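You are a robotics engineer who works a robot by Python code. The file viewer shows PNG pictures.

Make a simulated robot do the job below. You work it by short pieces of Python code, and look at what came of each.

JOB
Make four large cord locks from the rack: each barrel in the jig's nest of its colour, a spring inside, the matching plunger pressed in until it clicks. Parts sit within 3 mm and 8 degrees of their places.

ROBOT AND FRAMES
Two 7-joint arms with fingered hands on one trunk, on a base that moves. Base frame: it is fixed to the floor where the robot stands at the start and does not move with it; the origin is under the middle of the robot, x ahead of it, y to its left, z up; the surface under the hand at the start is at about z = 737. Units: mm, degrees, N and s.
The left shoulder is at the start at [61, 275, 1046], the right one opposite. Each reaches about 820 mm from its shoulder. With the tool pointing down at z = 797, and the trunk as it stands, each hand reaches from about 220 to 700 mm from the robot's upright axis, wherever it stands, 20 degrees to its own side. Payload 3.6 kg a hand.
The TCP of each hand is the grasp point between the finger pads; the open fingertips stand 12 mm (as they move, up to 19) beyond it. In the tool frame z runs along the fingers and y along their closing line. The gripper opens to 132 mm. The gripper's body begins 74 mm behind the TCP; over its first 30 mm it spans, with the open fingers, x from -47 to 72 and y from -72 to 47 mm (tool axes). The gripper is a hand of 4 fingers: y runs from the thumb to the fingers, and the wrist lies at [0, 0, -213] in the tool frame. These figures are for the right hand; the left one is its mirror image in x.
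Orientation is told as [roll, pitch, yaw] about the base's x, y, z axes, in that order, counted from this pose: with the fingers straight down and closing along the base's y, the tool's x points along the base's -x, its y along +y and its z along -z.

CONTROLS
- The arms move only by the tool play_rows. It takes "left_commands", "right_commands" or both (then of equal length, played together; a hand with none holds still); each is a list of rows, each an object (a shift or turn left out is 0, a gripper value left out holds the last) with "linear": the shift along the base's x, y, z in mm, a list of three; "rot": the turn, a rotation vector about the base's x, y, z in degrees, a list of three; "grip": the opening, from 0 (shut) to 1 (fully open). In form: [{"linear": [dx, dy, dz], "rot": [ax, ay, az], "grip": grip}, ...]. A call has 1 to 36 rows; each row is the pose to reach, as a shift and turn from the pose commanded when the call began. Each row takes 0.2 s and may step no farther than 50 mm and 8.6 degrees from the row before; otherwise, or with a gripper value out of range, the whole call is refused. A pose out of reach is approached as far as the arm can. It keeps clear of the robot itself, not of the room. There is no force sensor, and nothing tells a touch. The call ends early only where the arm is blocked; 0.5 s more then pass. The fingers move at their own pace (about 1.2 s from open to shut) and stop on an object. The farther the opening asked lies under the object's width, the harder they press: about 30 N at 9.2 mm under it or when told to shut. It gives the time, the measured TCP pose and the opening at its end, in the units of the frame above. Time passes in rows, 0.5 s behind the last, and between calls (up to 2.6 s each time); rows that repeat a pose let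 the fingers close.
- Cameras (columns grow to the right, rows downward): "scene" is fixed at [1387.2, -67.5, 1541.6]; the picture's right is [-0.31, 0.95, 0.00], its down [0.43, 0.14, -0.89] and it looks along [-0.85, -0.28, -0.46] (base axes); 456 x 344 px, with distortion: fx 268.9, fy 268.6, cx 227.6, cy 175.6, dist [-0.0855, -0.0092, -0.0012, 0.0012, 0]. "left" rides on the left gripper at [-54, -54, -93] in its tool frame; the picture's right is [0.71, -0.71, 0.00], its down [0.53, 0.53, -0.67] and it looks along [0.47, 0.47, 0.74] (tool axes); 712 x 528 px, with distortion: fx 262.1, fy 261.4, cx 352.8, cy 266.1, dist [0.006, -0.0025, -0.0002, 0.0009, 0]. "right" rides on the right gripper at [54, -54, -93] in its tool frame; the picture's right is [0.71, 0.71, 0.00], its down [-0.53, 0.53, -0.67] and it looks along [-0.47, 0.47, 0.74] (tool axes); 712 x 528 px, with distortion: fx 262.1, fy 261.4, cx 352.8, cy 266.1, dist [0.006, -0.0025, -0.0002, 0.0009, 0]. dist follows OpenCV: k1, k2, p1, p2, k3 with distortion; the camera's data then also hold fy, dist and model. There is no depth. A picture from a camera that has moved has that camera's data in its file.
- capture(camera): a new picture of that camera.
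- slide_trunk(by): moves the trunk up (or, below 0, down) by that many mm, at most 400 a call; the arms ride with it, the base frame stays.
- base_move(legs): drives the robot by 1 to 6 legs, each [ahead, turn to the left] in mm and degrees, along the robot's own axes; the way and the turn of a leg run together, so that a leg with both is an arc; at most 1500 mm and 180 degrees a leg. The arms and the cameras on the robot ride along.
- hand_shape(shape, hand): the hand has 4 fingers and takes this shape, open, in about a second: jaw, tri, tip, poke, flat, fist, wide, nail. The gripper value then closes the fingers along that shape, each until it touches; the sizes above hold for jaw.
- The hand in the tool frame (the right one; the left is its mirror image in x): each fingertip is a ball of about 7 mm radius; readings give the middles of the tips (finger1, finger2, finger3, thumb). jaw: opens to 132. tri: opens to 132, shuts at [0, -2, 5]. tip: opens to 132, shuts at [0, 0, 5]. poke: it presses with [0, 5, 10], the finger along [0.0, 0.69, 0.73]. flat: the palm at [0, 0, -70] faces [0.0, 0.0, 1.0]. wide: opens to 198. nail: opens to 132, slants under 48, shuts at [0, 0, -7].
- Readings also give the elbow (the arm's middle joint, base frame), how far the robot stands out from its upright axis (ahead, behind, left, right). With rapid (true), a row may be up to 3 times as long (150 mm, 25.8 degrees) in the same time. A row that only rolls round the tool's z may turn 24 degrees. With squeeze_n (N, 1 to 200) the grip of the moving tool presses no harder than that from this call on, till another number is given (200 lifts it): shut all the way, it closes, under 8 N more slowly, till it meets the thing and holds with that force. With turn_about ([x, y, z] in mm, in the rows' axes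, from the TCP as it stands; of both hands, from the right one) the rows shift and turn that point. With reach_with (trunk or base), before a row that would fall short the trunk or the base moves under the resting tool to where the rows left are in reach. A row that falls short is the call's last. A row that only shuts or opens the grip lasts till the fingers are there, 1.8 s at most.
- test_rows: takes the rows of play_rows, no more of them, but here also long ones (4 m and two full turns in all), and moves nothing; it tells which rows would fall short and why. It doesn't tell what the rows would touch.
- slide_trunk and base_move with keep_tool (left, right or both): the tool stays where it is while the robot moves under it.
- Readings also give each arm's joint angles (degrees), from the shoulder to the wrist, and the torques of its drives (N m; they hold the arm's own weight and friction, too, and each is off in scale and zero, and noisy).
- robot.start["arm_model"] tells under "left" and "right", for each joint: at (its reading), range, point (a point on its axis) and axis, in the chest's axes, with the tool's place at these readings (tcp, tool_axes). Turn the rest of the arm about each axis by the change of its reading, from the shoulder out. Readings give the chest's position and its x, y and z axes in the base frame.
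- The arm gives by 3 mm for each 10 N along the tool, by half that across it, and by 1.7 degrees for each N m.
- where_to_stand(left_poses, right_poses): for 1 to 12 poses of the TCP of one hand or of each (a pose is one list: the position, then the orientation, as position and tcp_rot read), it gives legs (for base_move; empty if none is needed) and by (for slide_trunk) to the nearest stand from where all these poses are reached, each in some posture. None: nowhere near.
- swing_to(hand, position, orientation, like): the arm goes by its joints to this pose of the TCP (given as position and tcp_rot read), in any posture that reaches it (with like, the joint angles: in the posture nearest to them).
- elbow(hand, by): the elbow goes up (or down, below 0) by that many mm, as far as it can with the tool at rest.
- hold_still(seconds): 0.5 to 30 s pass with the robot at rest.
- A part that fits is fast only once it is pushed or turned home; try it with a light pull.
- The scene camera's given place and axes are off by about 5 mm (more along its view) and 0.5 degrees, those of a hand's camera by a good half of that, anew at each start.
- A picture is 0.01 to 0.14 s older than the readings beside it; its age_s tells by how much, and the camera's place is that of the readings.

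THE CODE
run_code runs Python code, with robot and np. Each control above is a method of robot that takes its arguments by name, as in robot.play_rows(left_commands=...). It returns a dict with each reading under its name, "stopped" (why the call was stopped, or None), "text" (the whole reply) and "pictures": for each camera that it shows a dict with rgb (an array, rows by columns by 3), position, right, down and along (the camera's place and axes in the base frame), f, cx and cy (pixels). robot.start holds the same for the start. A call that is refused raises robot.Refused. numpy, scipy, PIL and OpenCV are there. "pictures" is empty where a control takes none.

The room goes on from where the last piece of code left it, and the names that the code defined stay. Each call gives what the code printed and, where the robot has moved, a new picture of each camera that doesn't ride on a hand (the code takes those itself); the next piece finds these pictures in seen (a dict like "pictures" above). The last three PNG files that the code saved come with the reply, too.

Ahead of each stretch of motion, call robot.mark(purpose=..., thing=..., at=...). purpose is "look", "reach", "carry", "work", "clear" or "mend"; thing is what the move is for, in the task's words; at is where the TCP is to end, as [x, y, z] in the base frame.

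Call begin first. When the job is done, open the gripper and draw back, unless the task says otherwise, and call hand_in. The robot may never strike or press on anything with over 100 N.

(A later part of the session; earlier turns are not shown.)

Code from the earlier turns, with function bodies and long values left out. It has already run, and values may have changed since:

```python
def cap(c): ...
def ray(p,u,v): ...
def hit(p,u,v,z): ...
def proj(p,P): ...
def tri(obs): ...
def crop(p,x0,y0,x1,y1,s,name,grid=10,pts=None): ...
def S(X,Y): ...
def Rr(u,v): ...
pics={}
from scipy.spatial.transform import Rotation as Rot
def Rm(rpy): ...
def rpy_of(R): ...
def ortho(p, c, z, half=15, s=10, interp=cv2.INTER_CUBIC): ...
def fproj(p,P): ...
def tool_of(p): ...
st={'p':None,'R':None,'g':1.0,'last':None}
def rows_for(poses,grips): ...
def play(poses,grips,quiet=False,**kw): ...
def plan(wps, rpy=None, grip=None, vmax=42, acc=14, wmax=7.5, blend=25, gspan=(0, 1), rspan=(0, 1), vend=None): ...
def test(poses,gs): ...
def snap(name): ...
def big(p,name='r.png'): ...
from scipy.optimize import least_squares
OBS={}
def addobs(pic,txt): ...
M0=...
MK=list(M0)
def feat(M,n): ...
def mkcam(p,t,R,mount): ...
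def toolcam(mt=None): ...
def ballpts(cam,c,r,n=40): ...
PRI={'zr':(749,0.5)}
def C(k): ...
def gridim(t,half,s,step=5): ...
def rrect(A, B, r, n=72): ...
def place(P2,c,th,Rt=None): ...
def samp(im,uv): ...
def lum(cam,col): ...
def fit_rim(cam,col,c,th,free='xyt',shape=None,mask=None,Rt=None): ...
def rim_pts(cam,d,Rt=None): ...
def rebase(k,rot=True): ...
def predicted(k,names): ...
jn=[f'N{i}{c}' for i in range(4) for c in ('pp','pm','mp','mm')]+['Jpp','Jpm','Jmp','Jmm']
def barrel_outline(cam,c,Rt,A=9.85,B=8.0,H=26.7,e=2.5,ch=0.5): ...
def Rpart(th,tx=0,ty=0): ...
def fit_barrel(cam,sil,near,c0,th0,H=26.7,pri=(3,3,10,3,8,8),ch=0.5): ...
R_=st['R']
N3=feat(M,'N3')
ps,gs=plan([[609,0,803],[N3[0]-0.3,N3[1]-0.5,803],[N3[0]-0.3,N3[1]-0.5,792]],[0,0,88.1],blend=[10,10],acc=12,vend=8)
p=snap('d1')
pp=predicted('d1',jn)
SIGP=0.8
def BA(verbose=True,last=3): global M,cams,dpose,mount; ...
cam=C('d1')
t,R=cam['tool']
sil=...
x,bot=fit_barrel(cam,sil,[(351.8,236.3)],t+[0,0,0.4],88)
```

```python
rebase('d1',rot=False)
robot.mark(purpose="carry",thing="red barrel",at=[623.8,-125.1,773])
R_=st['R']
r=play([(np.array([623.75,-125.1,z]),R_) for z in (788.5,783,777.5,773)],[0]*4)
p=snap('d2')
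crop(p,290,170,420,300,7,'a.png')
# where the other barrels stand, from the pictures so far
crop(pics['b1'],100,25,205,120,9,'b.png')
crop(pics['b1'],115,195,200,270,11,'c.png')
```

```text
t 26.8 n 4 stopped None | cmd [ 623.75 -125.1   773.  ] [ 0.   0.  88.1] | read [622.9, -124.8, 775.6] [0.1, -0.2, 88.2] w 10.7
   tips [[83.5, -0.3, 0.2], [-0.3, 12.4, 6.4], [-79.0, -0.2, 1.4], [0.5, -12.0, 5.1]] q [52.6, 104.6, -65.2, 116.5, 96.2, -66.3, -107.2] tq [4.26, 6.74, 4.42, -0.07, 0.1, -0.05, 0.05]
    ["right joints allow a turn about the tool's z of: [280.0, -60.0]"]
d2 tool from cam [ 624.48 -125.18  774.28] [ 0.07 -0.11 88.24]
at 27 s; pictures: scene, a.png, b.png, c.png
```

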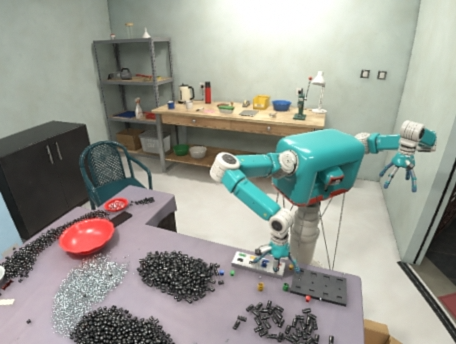

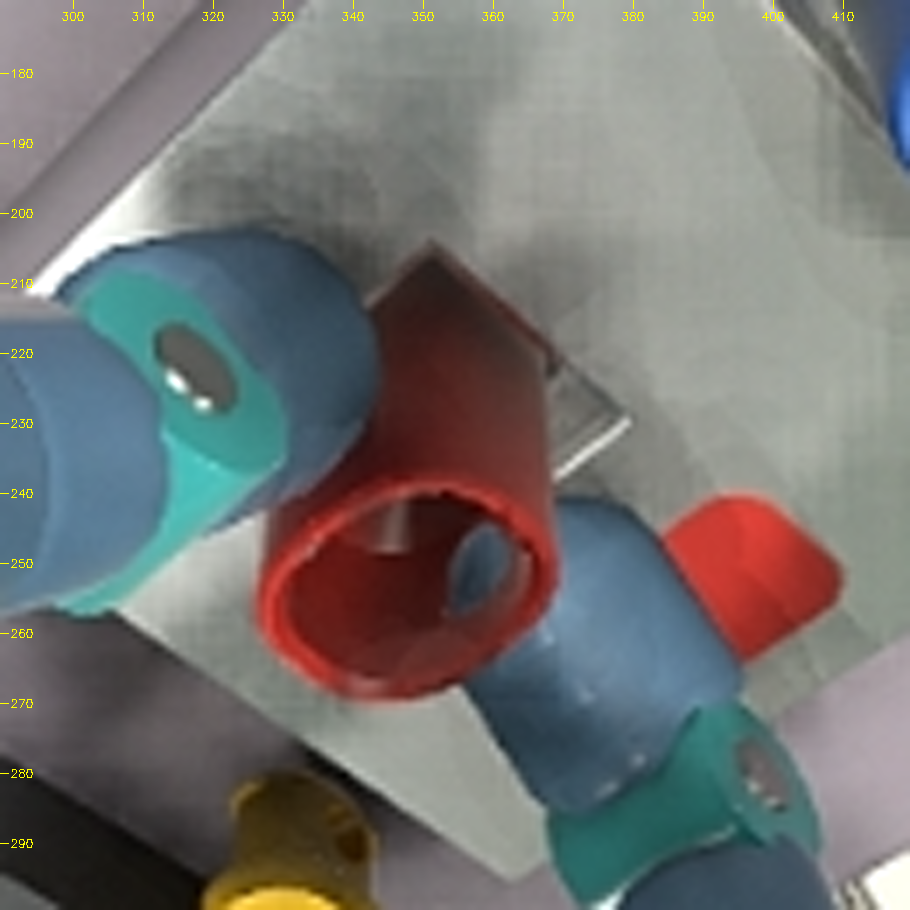

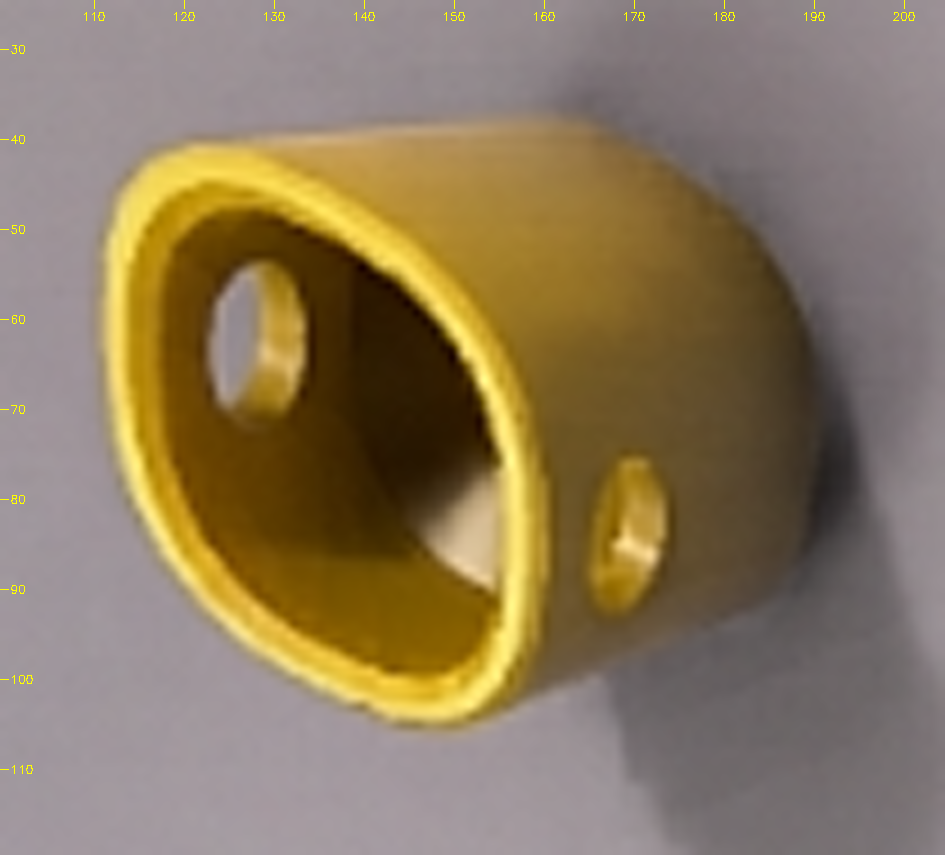

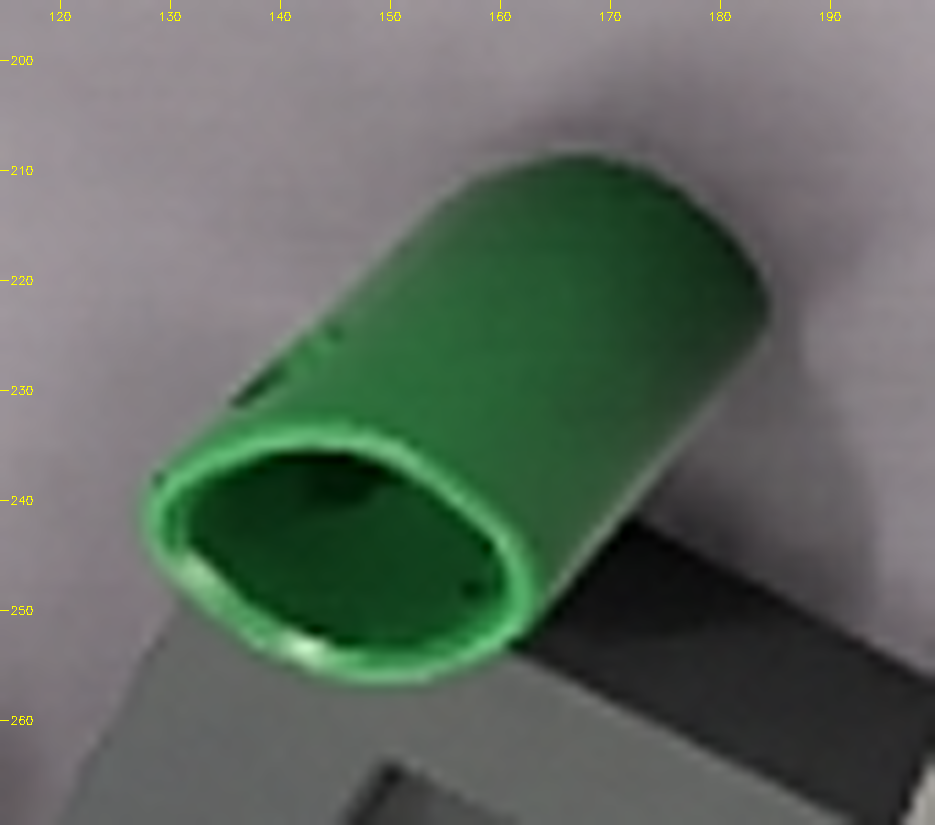

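```python
def best_rim(cam,col,c,free='xyt'):
    return max((fit_rim(cam,col,c,th,free) for th in (0,45,90,135)),key=lambda d:d['score'])
cY=hit(C('b1'),135.5,72.5,763.7); cG=hit(C('b1'),145.5,245,763.7)
dY=best_rim(C('b1'),'Y',cY); dG=best_rim(C('b1'),'G',cG); print(dY,dG,sep='\n')
print(fit_rim(C('b1'),'Y',cY,dY['t'],'xytABew'))
print(tri([(C('b1'),*fproj(C('b1'),[dY['x'],dY['y'],dY['z']])[0]),(C('start'),313,263.3)]))
print(best_rim(C('d1'),'G',cG))
crop(pics['b1'],100,25,205,120,7,'b.png',pts=rim_pts(C('b1'),dY))
crop(pics['b1'],115,195,200,270,9,'c.png',pts=rim_pts(C('b1'),dG))
crop(pics['b1'],55,250,125,325,13,'a.png')
```

```text
{'x': 721.62, 'y': -163.19, 'z': 763.7, 't': 104.23, 'A': 9.65, 'B': 7.8, 'e': 2.5, 'w': 1.05, 'score': 17.91}
{'x': 695.39, 'y': -77.72, 'z': 763.7, 't': 66.3, 'A': 9.65, 'B': 7.8, 'e': 2.5, 'w': 1.05, 'score': 12.68}
{'x': 721.09, 'y': -163.6, 'z': 763.7, 't': 104.82, 'A': 9.4, 'B': 7.45, 'e': 2.33, 'w': 1.31, 'score': 19.25}
(array([ 722.45, -162.31,  761.42]), [array([ 0.5, -0.6]), array([0.1, 0.1])])
{'x': 695.52, 'y': -77.18, 'z': 763.7, 't': 66.33, 'A': 9.65, 'B': 7.8, 'e': 2.5, 'w': 1.05, 'score': 16.84}
at 27 s; pictures: b.png, c.png, a.png
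```

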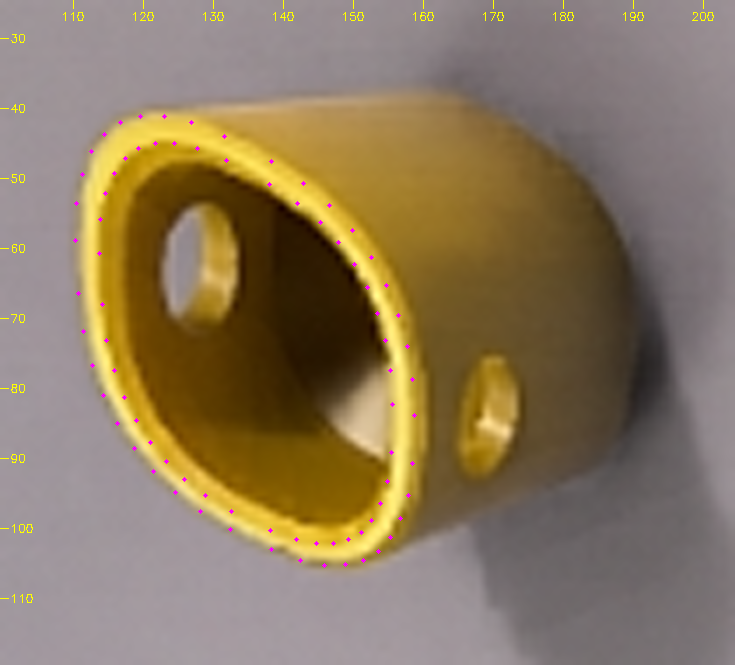

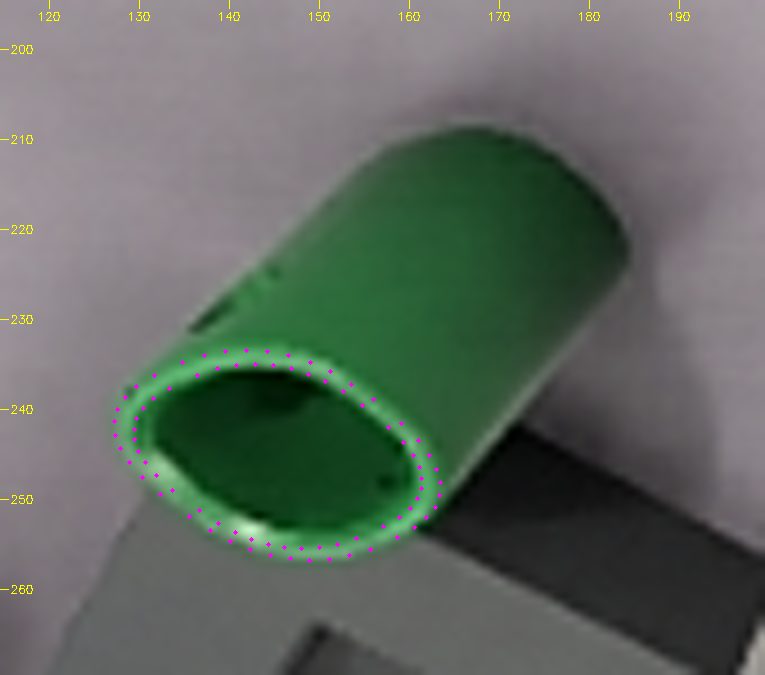

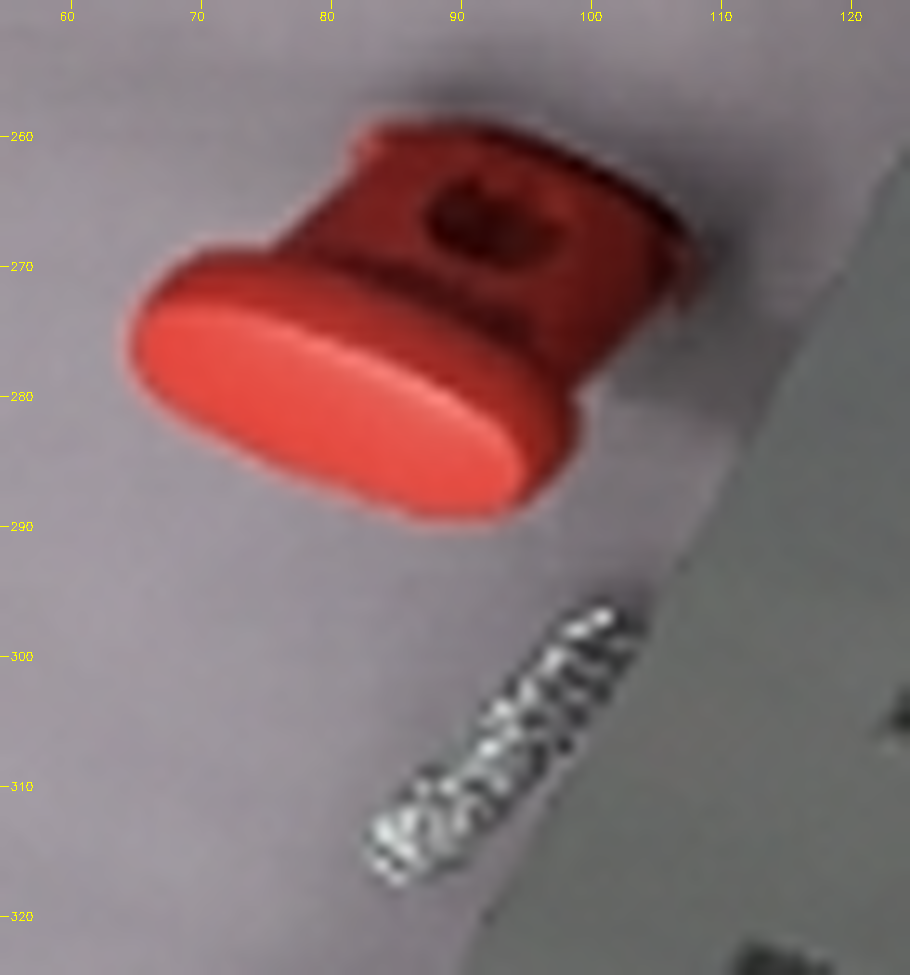

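```python
robot.mark(purpose="clear",thing="red barrel",at=[623.8,-125.1,806])
p0=st['p'].copy(); R_=st['R']
ps=[(p0,R_)]+[(p0+[0,0,dz],R_) for dz in (6,19,33)]
r=play(ps,[27/132]*4)
robot.mark(purpose="reach",thing="yellow barrel",at=[721.6,-163.2,762.5])
r=robot.hand_shape(shape='jaw',hand='right'); st['g']=1.0; print(r['right_position'],r['right_fingertips'])
ps,gs=plan([[721.6,-163.2,806],[721.6,-163.2,790]],[0,0,104.5],grip=32/132,blend=14,acc=9,vend=7,gspan=(0,0.8))
r=play(ps,gs)
p=snap('e1'); big(p)
d=fit_rim(C('e1'),'Y',(721.6,-163.2,763.7),104.5,'xyt'); print(d)
crop(p,300,170,410,280,9,'a.png',pts=rim_pts(C('e1'),d))
```

```text
t 28.9 n 4 stopped None | cmd [ 623.75 -125.1   806.  ] [ 0.   0.  88.1] | read [623.3, -124.8, 806.9] [0.2, -0.2, 88.2] w 26.6
   tips [[96.2, -0.3, -9.0], [-0.4, 19.8, 5.0], [-95.3, -0.3, -7.7], [0.1, -20.0, 5.1]] q [54.7, 107.1, -62.7, 117.1, 99.8, -70.2, -108.5] tq [5.38, 7.42, 5.56, -1.07, 0.01, -0.13, -0.02]
    ["right joints allow a turn about the tool's z of: [280.0, -60.0]"]
[624.5, -124.3, 806.4] [[74.5, 0.4, 4.9], [0.0, 71.1, 5.9], [-75.6, -0.4, 3.5], [-0.3, -70.5, 6.2]]
t 32.0 n 8 stopped None | cmd [ 721.6 -163.2  790. ] [ -0.    0.  104.5] | read [721.1, -163.2, 792.1] [0.2, -0.1, 104.4] w 37.2
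   tips [[18.1, 0.1, 4.3], [0.1, 18.9, 3.5], [-18.8, -0.1, 3.6], [0.1, -25.9, 4.0]] q [57.6, 101.0, -68.9, 92.3, 103.4, -71.7, -145.1] tq [5.44, 9.36, 5.72, -0.82, -0.07, 0.02, 0.05]
    ["right joints allow a turn about the tool's z of: [310.0, -20.0]"]
e1 tool from cam [ 720.81 -162.48  789.27] [  0.27  -0.12 104.51]
{'x': 720.86, 'y': -163.69, 'z': 763.7, 't': 93.96, 'A': 9.65, 'B': 7.8, 'e': 2.5, 'w': 1.05, 'score': 11.76}
at 32 s; pictures: scene, r.png, a.png
```

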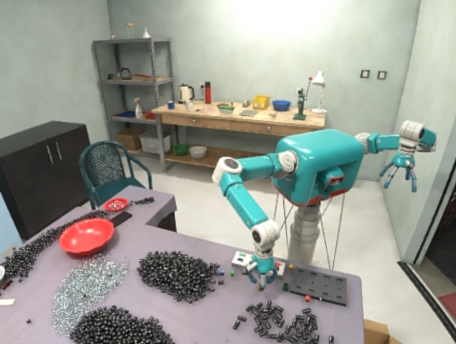

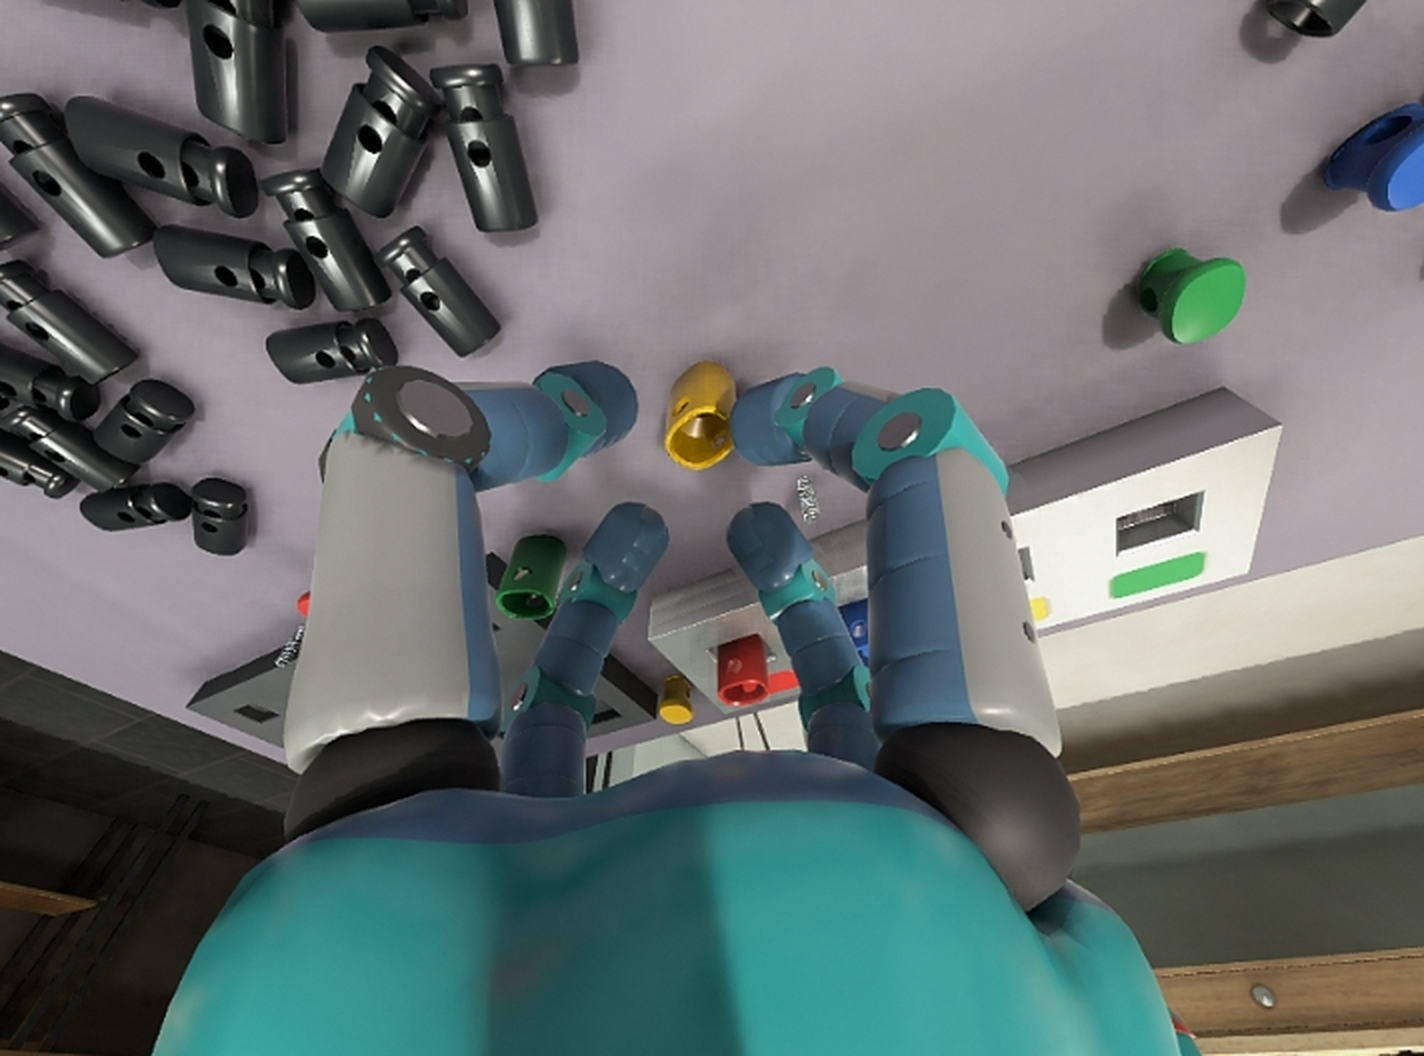

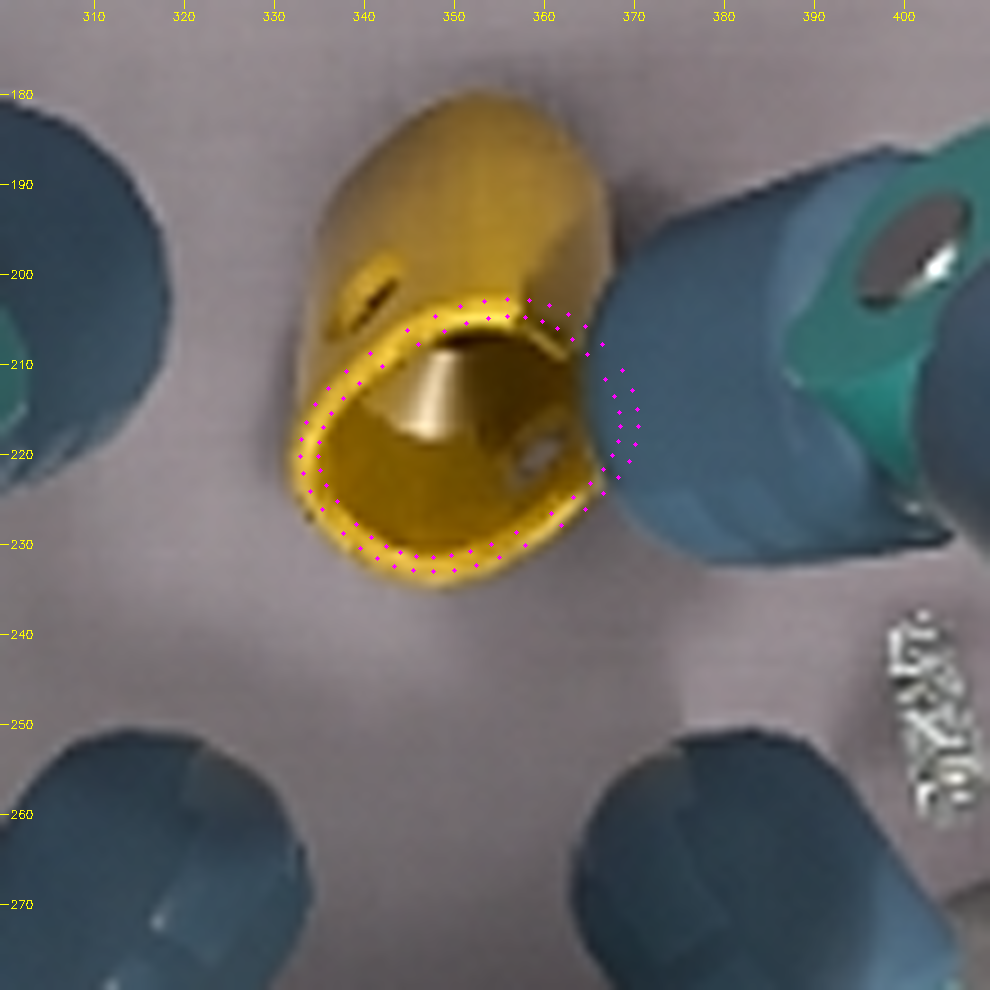

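```python
cam=C('e1'); t,R=cam['tool']
f9=lambda X,Y:(300+X/9-.5,170+Y/9-.5)
sil=[f9(*q) for q in [(482,92),(420,110),(360,160),(320,220),(303,350),(293,450),(310,515),(370,570),(440,589),(520,567),(590,505),(550,112),(598,175),(612,235)]]
x,bot=fit_barrel(cam,sil,[f9(490,297)],np.array([721,-163,763.7]),104.5,pri=(3,3,0.5,5,0.3,0.3))
print('top in tool',R.T@(x[:3]-t))
p=snap('e1b'); print(np.abs(p['rgb'].astype(int)-pics['e1']['rgb']).mean())
crop(p,280,170,430,300,6,'a.png')
```

```text
top [ 720.81 -163.15  764.28] th,tx,ty [106.2    0.32   0.15] sd [0.2  0.15 0.35 1.62 0.24 0.23] bottom [ 720.74 -163.    737.58] rms px 0.29
top in tool [ 0.7   0.05 24.99]
e1b tool from cam [ 720.81 -162.48  789.27] [  0.27  -0.12 104.51]
11.939535807513336
at 32 s; pictures: a.png
```

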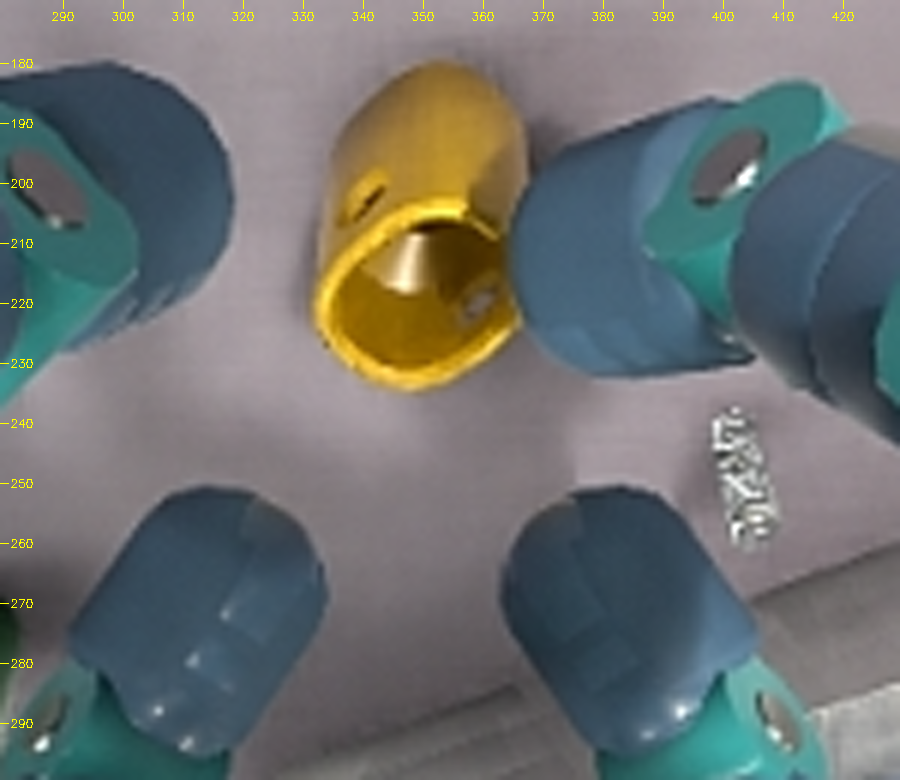

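```python
rebase('e1',rot=False)
R_=Rm([0,0,105.3])
r=play([(np.array([720.8,-163.1,z]),R_) for z in (786,781,778)],[40/132]*3)
tips=np.array(r['right_fingertips']); rad=np.hypot(tips[:,0],tips[:,1]); print(rad)
if rad.min()>21:
    r=play([(np.array([720.8,-163.1,z]),R_) for z in (772,765.5,762.5,762.5)],[40/132]*3+[0],squeeze_n=5)
    p=snap('e2'); crop(p,280,170,430,300,7,'a.png')
```

```text
t 33.0 n 3 stopped None | cmd [ 720.8 -163.1  778. ] [  0.    0.  105.3] | read [720.9, -163.1, 779.0] [0.4, 0.0, 105.3] w 39.3
   tips [[26.0, 0.5, 4.8], [-0.1, 26.9, 4.6], [-26.2, 0.8, 6.3], [-0.3, -27.6, 5.6]] q [56.6, 100.2, -69.3, 92.1, 102.9, -70.4, -145.8] tq [5.96, 8.87, 5.53, -0.92, 0.02, -0.01, -0.04]
    ["right joints allow a turn about the tool's z of: [310.0, -20.0]"]
[26.   26.9  26.21 27.6 ]
t 35.4 n 4 stopped None | cmd [ 720.8 -163.1  762.5] [  0.    0.  105.3] | read [722.9, -163.2, 765.2] [0.4, 0.0, 105.3] w 10.5
   tips [[15.7, 0.0, 4.3], [0.3, 14.0, 4.2], [-12.6, 0.1, 5.7], [0.0, -10.7, 6.4]] q [55.3, 99.1, -69.8, 91.6, 102.2, -68.5, -145.6] tq [5.76, 8.75, 5.33, -0.84, -0.02, 0.03, -0.01]
    ["right joints allow a turn about the tool's z of: [310.0, -20.0]"]
e2 tool from cam [ 720.59 -162.47  763.76] [  0.35   0.07 105.25]
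at 35 s; pictures: scene, a.png
```

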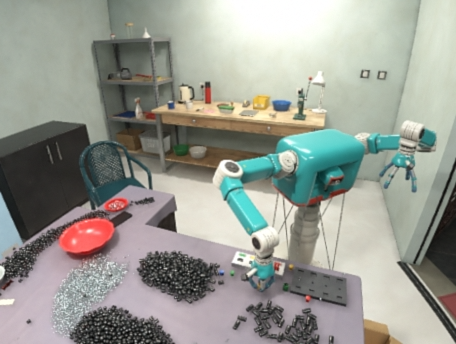

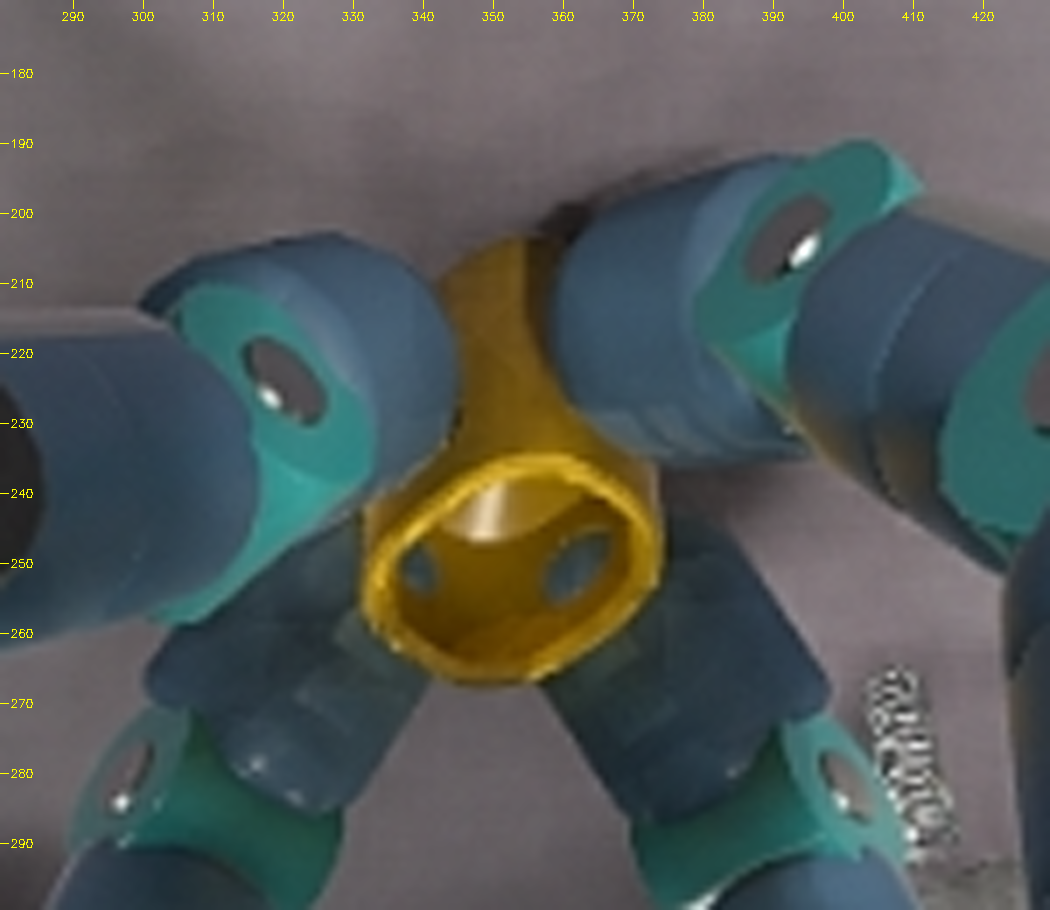

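```python
N1=feat(M,'N1'); print(N1)
robot.mark(purpose="carry",thing="yellow barrel",at=[620.7,-218.5,773.5])
ps,gs=plan([[720.8,-163.1,804],[N1[0],N1[1]+1.2,804],[N1[0],N1[1]+1.2,792]],[0,0,88],blend=[20,11],acc=9,vend=8,rspan=(0.2,0.9))
r=play(ps,gs)
p=snap('f1')
pp=predicted('f1',jn); print({k:v.round(1).tolist() for k,v in pp.items()})
big(p)
crop(p,380,0,560,190,6,'a.png',pts=list(pp.values()))
crop(p,315,175,390,280,11,'c.png',grid=5,pts=list(pp.values()))
```

```text
[ 620.74 -219.81  757.32]
t 37.6 n 9 stopped None | cmd [ 620.74 -218.61  792.  ] [ 0.  0. 88.] | read [621.1, -218.3, 794.7] [0.4, -0.1, 88.0] w 11.1
   tips [[15.7, 0.0, 4.3], [0.3, 14.0, 4.2], [-12.6, 0.1, 5.7], [0.0, -10.7, 4.7]] q [50.0, 120.9, -72.1, 118.1, 105.8, -58.0, -124.7] tq [2.51, 8.01, 4.86, -1.07, -0.04, -0.07, 0.02]
    ["right joints allow a turn about the tool's z of: [300.0, -40.0]"]
f1 tool from cam [ 620.22 -218.75  793.23] [ 0.37  0.02 88.21]
{'N0pp': [391.1, 143.7], 'N0pm': [435.4, 101.5], 'N0mp': [416.6, 173.7], 'N0mm': [459.7, 137.9], 'N1pp': [321.9, 209.5], 'N1pm': [352.5, 180.3], 'N1mp': [348.0, 230.8], 'N1mm': [378.6, 205.4], 'N2pp': [271.8, 257.0], 'N2pm': [294.3, 235.6], 'N2mp': [297.3, 272.9], 'N2mm': [320.2, 253.9], 'N3pp': [233.9, 293.0], 'N3pm': [251.1, 276.7], 'N3mp': [258.3, 305.4], 'N3mm': [276.1, 290.6], 'Jpp': [202.5, 293.5], 'Jpm': [450.4, 28.1], 'Jmp': [279.3, 329.8], 'Jmm': [522.2, 159.9]}
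at 38 s; pictures: scene, r.png, a.png, c.png
```

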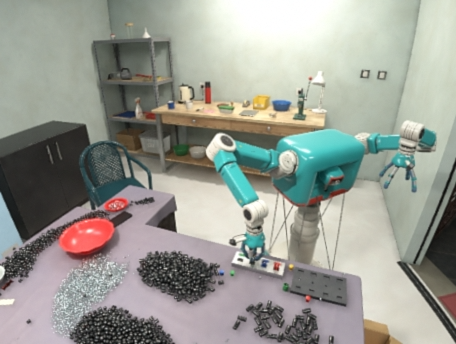

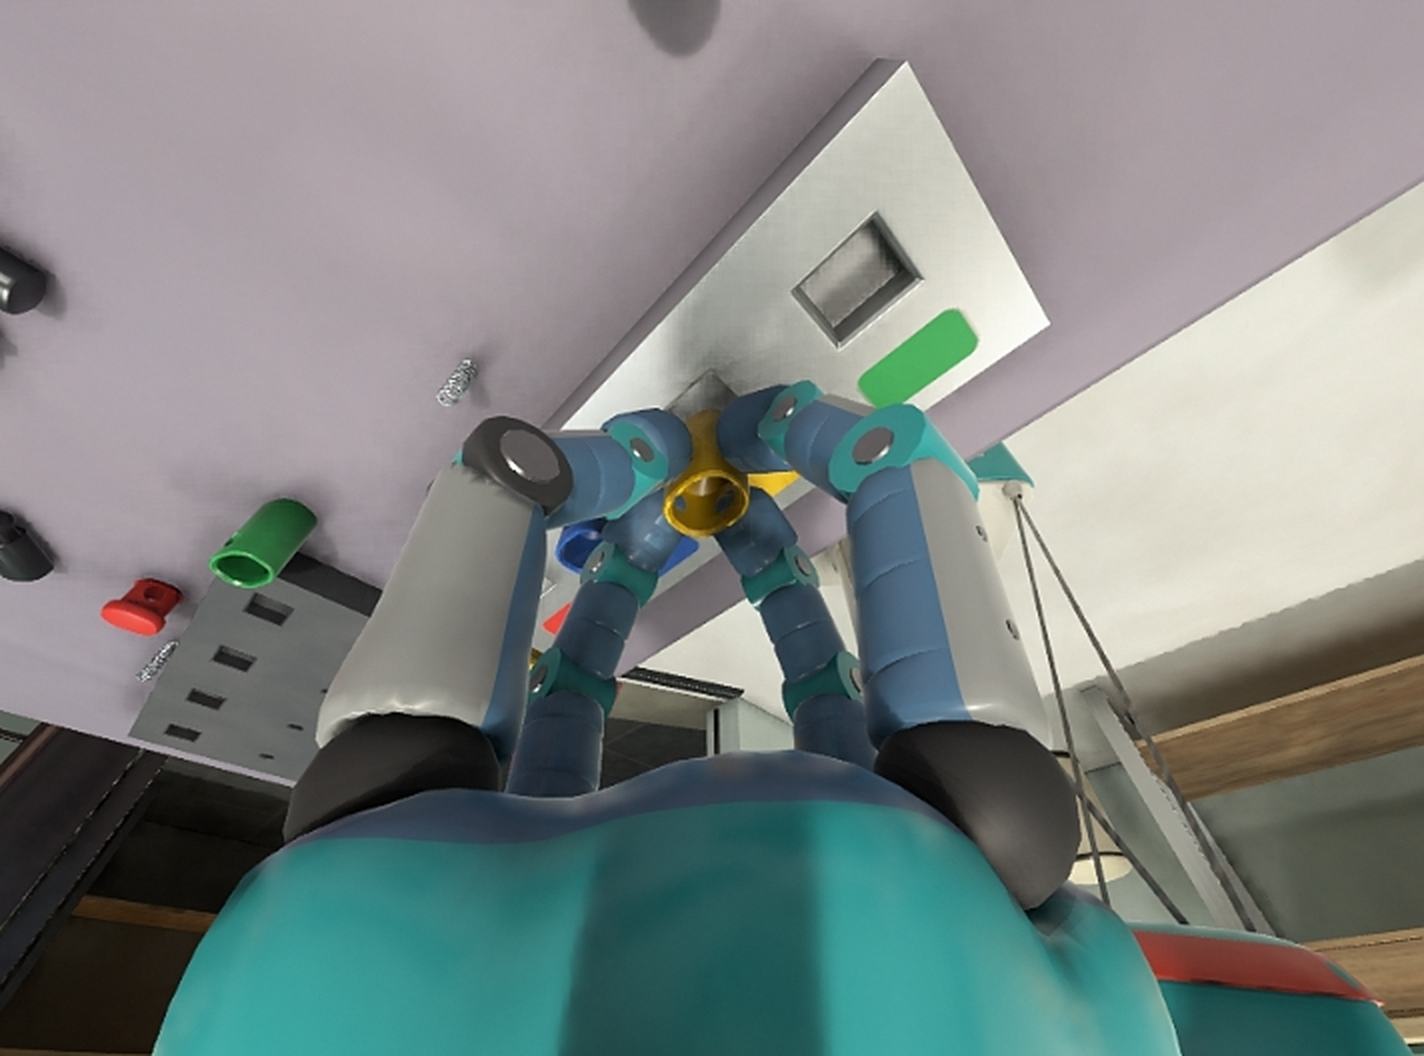

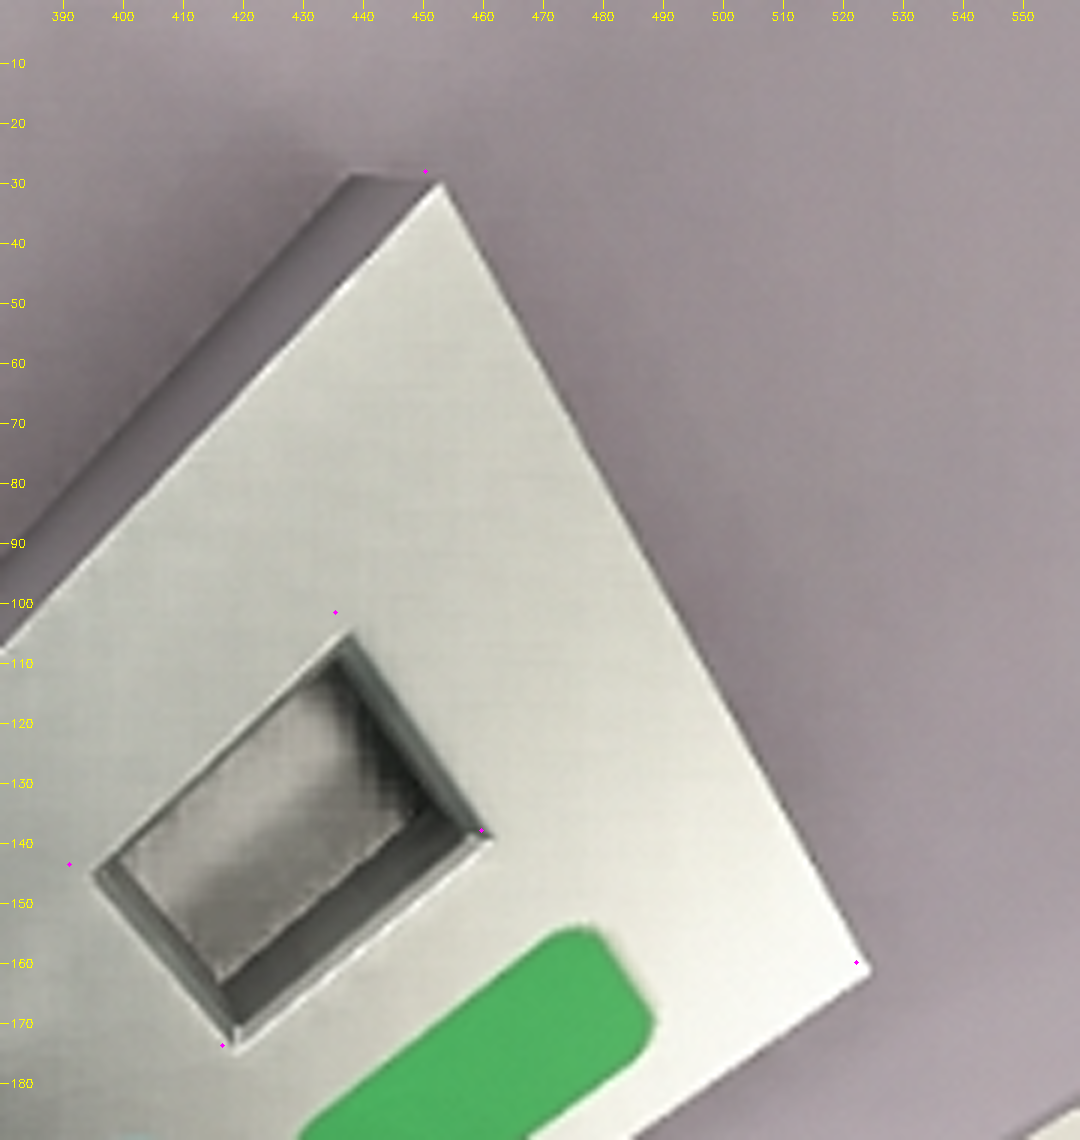

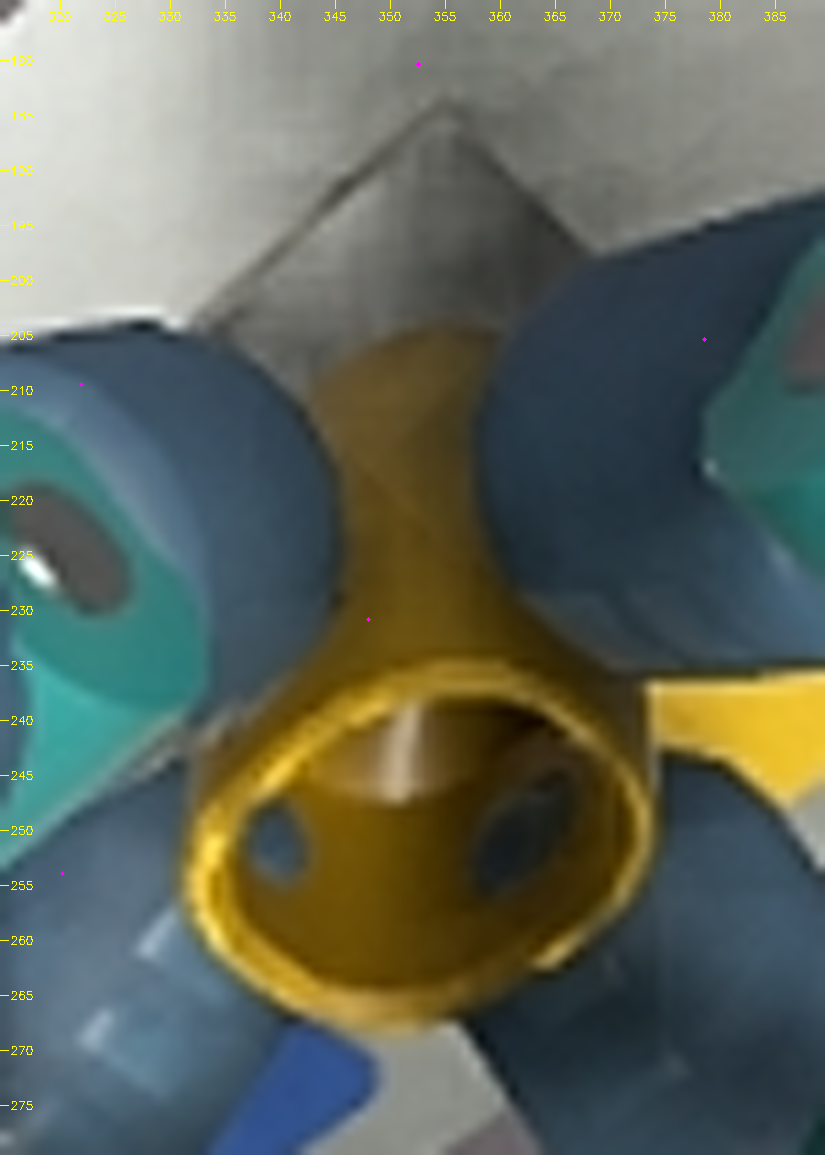

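```python
addobs('f1','Jpm 453 29.6;Jmm 525.2 161.4;N0pp 394 145;N0pm 437.7 104.2;N0mm 462.4 139;N0mp 418.7 175.3;N1pm 355 182.8')
BA(last=1)
cam=C('f1'); t,R=cam['tool']; print('tool',t,rpy_of(R)); print('N1',feat(M,'N1'))
f11=lambda X,Y:(315+X/11-.5,175+Y/11-.5)
sil=[f11(*q) for q in [(318,378),(375,338),(445,321),(490,326),(655,720),(660,830),(630,905),(560,968),(470,1017),(385,1035),(290,1015),(215,950),(181,875),(190,780)]]
x,bot=fit_barrel(cam,sil,[f11(460,660)],t+[0,-1,0.4],88)
print('top in tool',R.T@(x[:3]-t),'bottom in tool',R.T@(bot-t))
```

```text
{'xr': 647.44, 'yr': 38.54, 'tr': -1.96, 'zr': 749.05, 'pr': 48.06, 'aB': -40.02, 'aP': 39.94, 'wBa': 18.82, 'wBb': 22.24, 'wPa': 14.48, 'wPb': 17.64, 'A0': -60.08, 'A1': 59.81, 'Bh': 95.94, 'xj': 621.26, 'yj': -196.01, 'tj': -1.92, 'zj': 757.34, 'pj': 48.05, 'wNa': 19.8, 'wNb': 23.32, 'JA0': -39.9, 'JA1': 25.78, 'JB': 99.87}
mount [-1.44  2.58  3.21 -0.52 -0.13 -0.15] sd [0.64 0.64 0.65 0.08 0.08 0.15]
f1 dpose [ 0.86  0.22 -0.5   0.   -0.02 -0.07] rms 0.37 []
tool [ 621.08 -218.53  792.73] [ 0.35  0.02 88.13]
N1 [ 620.46 -220.02  757.34]
top [ 620.75 -220.25  794.56] th,tx,ty [88.93  1.    1.14] sd [0.22 0.22 0.34 1.34 0.55 0.47] bottom [ 620.22 -219.78  767.87] rms px 0.23
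top in tool [ 1.73  0.28 -1.83] bottom in tool [ 1.28  0.67 24.86]
at 38 s; pictures: none, as the robot has not moved
```

```python
tc=toolcam()
def hitplane(cam,u,v,ax,val):
    d=ray(cam,u,v); o=cam['position']; return o+d*(val-o[ax])/d[ax]
for nm,uv in [('w40 distal',(288.3,200.4)),('w40 middle',(220.5,205.3)),('w28 distal',(300.8,210.3)),('w28 mid',(235,212.5)),('grip distal',(317.6,223)),('grip middle',(258.5,226)),('open distal',(184,123.5)),('open mid',(178,191))]:
    print(nm,[hitplane(tc,*uv,0,x) for x in (7,9,11)])
# finger 1 (seen from the -y side)
for nm,uv in [('f1 distal',(392.5,204)),('f1 mid',(436.5,222.3))]:
    print(nm,[hitplane(tc,*uv,1,y) for y in (-7,-9,-11)])
```

```text
w40 distal [array([  7.  , -35.85,  -9.69]), array([  9.  , -36.53, -13.21]), array([ 11.  , -37.21, -16.72])]
w40 middle [array([  7.  , -51.16, -32.22]), array([  9.  , -51.17, -34.75]), array([ 11.  , -51.18, -37.28])]
w28 distal [array([  7.  , -30.58,  -9.79]), array([  9.  , -31.49, -13.3 ]), array([ 11.  , -32.41, -16.81])]
w28 mid [array([  7.  , -47.6 , -31.39]), array([  9.  , -47.77, -33.95]), array([ 11.  , -47.94, -36.51])]
grip distal [array([  7.  , -23.06,  -9.58]), array([  9. , -24.3, -13.1]), array([ 11.  , -25.55, -16.62])]
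grip middle [array([  7.  , -41.06, -30.57]), array([  9.  , -41.52, -33.17]), array([ 11.  , -41.97, -35.77])]
open distal [array([  7.  , -69.51, -11.53]), array([  9.  , -68.71, -14.97]), array([ 11.  , -67.92, -18.4 ])]
open mid [array([  7.  , -59.34, -36.31]), array([  9.  , -58.99, -38.66]), array([ 11.  , -58.64, -41.01])]
f1 distal [array([29.37, -7.  , -3.91]), array([30.42, -9.  , -7.78]), array([ 31.46, -11.  , -11.65])]
f1 mid [array([ 41.06,  -7.  , -28.83]), array([ 41.58,  -9.  , -31.57]), array([ 42.1 , -11.  , -34.32])]
at 38 s; pictures: none, as the robot has not moved
```

```python
rebase('f1',rot=False)
R_=st['R']
r=play([(np.array([621.05,-218.55,z]),R_) for z in (788.5,782.5,776.5,772.2)],[0]*4)
p=snap('f2')
crop(p,290,170,420,300,7,'a.png')
```

```text
t 38.9 n 4 stopped None | cmd [ 621.05 -218.55  772.2 ] [ 0.  0. 88.] | read [621.5, -218.2, 776.5] [0.3, -0.2, 88.1] w 11.4
   tips [[15.7, 0.0, 4.3], [0.3, 14.0, 4.2], [-12.6, 0.1, 5.7], [0.0, -10.7, 4.7]] q [48.4, 119.0, -73.4, 117.6, 103.7, -55.2, -123.8] tq [1.18, 8.37, 3.44, -0.94, -0.08, -0.06, -0.03]
    ["right joints allow a turn about the tool's z of: [290.0, -50.0]"]
f2 tool from cam [ 622.3  -218.76  773.63] [ 0.16 -0.07 88.16]
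at 39 s; pictures: scene, a.png
```

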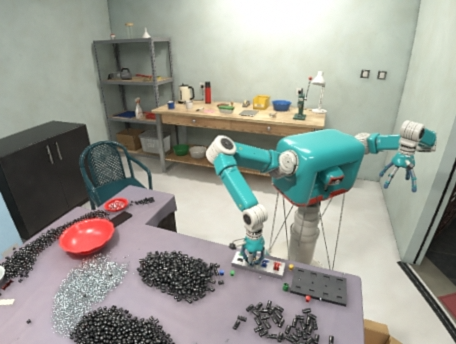

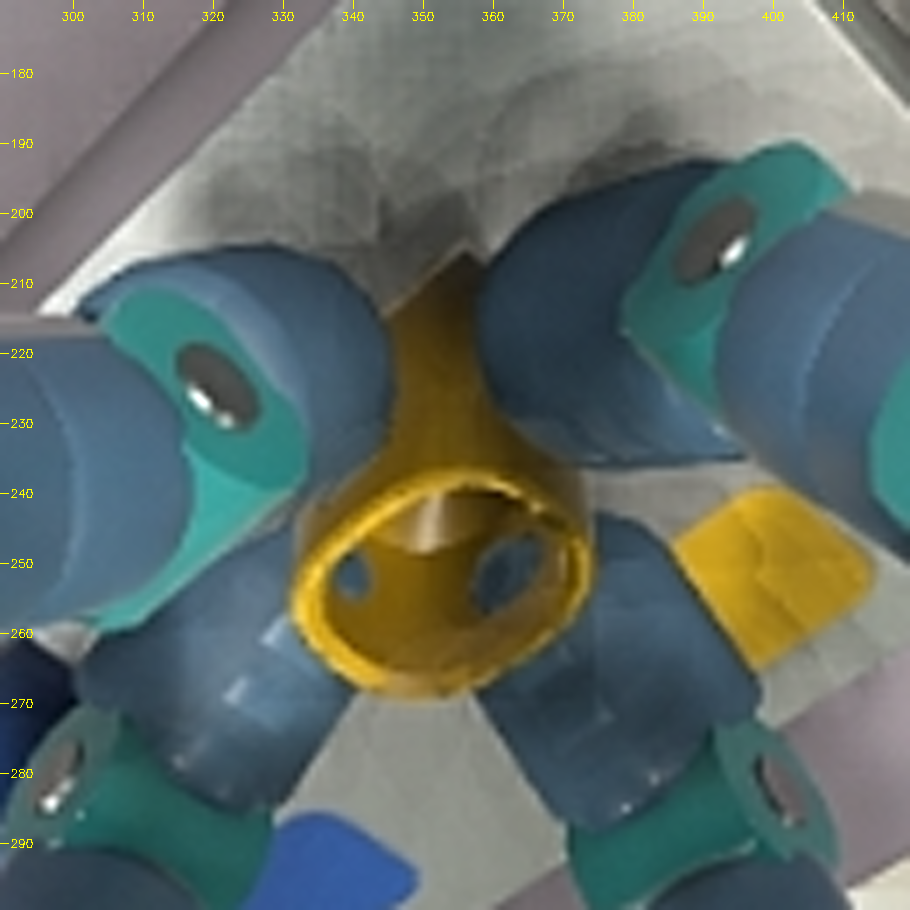

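```python
robot.mark(purpose="clear",thing="yellow barrel",at=[621,-218.5,800])
r=play([(st['p'].copy(),st['R'])],[28/132])
robot.mark(purpose="reach",thing="green barrel",at=[695.3,-77.7,763])
ps,gs=plan([[621,-218.5,812],[695.3,-77.7,812],[695.3,-77.7,790]],[0,0,66.3],grip=39/132,blend=[18,16],acc=11,vend=8,rspan=(0.25,0.95),gspan=(0.35,0.45))
r=play(ps,gs)
p=snap('g1'); big(p)
d=fit_rim(C('g1'),'G',(695.3,-77.7,763.7),66.3,'xyt'); print(d)
crop(p,300,170,410,280,9,'a.png',pts=rim_pts(C('g1'),d))
```

```text
t 40.5 n 1 stopped None | cmd [ 621.05 -218.55  772.2 ] [ 0.  0. 88.] | read [620.5, -219.4, 774.3] [0.4, -0.1, 88.1] w 30.0
   tips [[16.7, -0.3, 2.3], [-0.2, 13.3, 2.8], [-15.3, -0.4, 2.7], [-0.5, -19.4, 3.1]] q [48.3, 118.9, -73.6, 117.6, 103.6, -55.1, -123.7] tq [2.48, 8.2, 4.56, -0.78, -0.15, -0.07, 0.02]
    ["right joints allow a turn about the tool's z of: [290.0, -50.0]"]
t 43.1 n 10 stopped None | cmd [695.3 -77.7 790. ] [ 0.   0.  66.3] | read [695.7, -79.2, 791.9] [0.2, 0.0, 66.6] w 38.7
   tips [[26.2, -0.6, 4.8], [0.2, 26.1, 5.0], [-26.3, 0.0, 5.3], [-0.2, -26.0, 4.8]] q [60.9, 91.9, -64.4, 96.4, 97.0, -77.2, -92.8] tq [7.47, 8.02, 5.72, -0.19, -0.07, 0.03, 0.0]
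    ["right joints allow a turn about the tool's z of: [260.0, -80.0]"]
g1 tool from cam [695.65 -79.22 791.13] [ 0.26  0.02 66.54]
{'x': 695.02, 'y': -77.85, 'z': 763.7, 't': 63.06, 'A': 9.65, 'B': 7.8, 'e': 2.5, 'w': 1.05, 'score': 14.67}
at 43 s; pictures: scene, r.png, a.png
```

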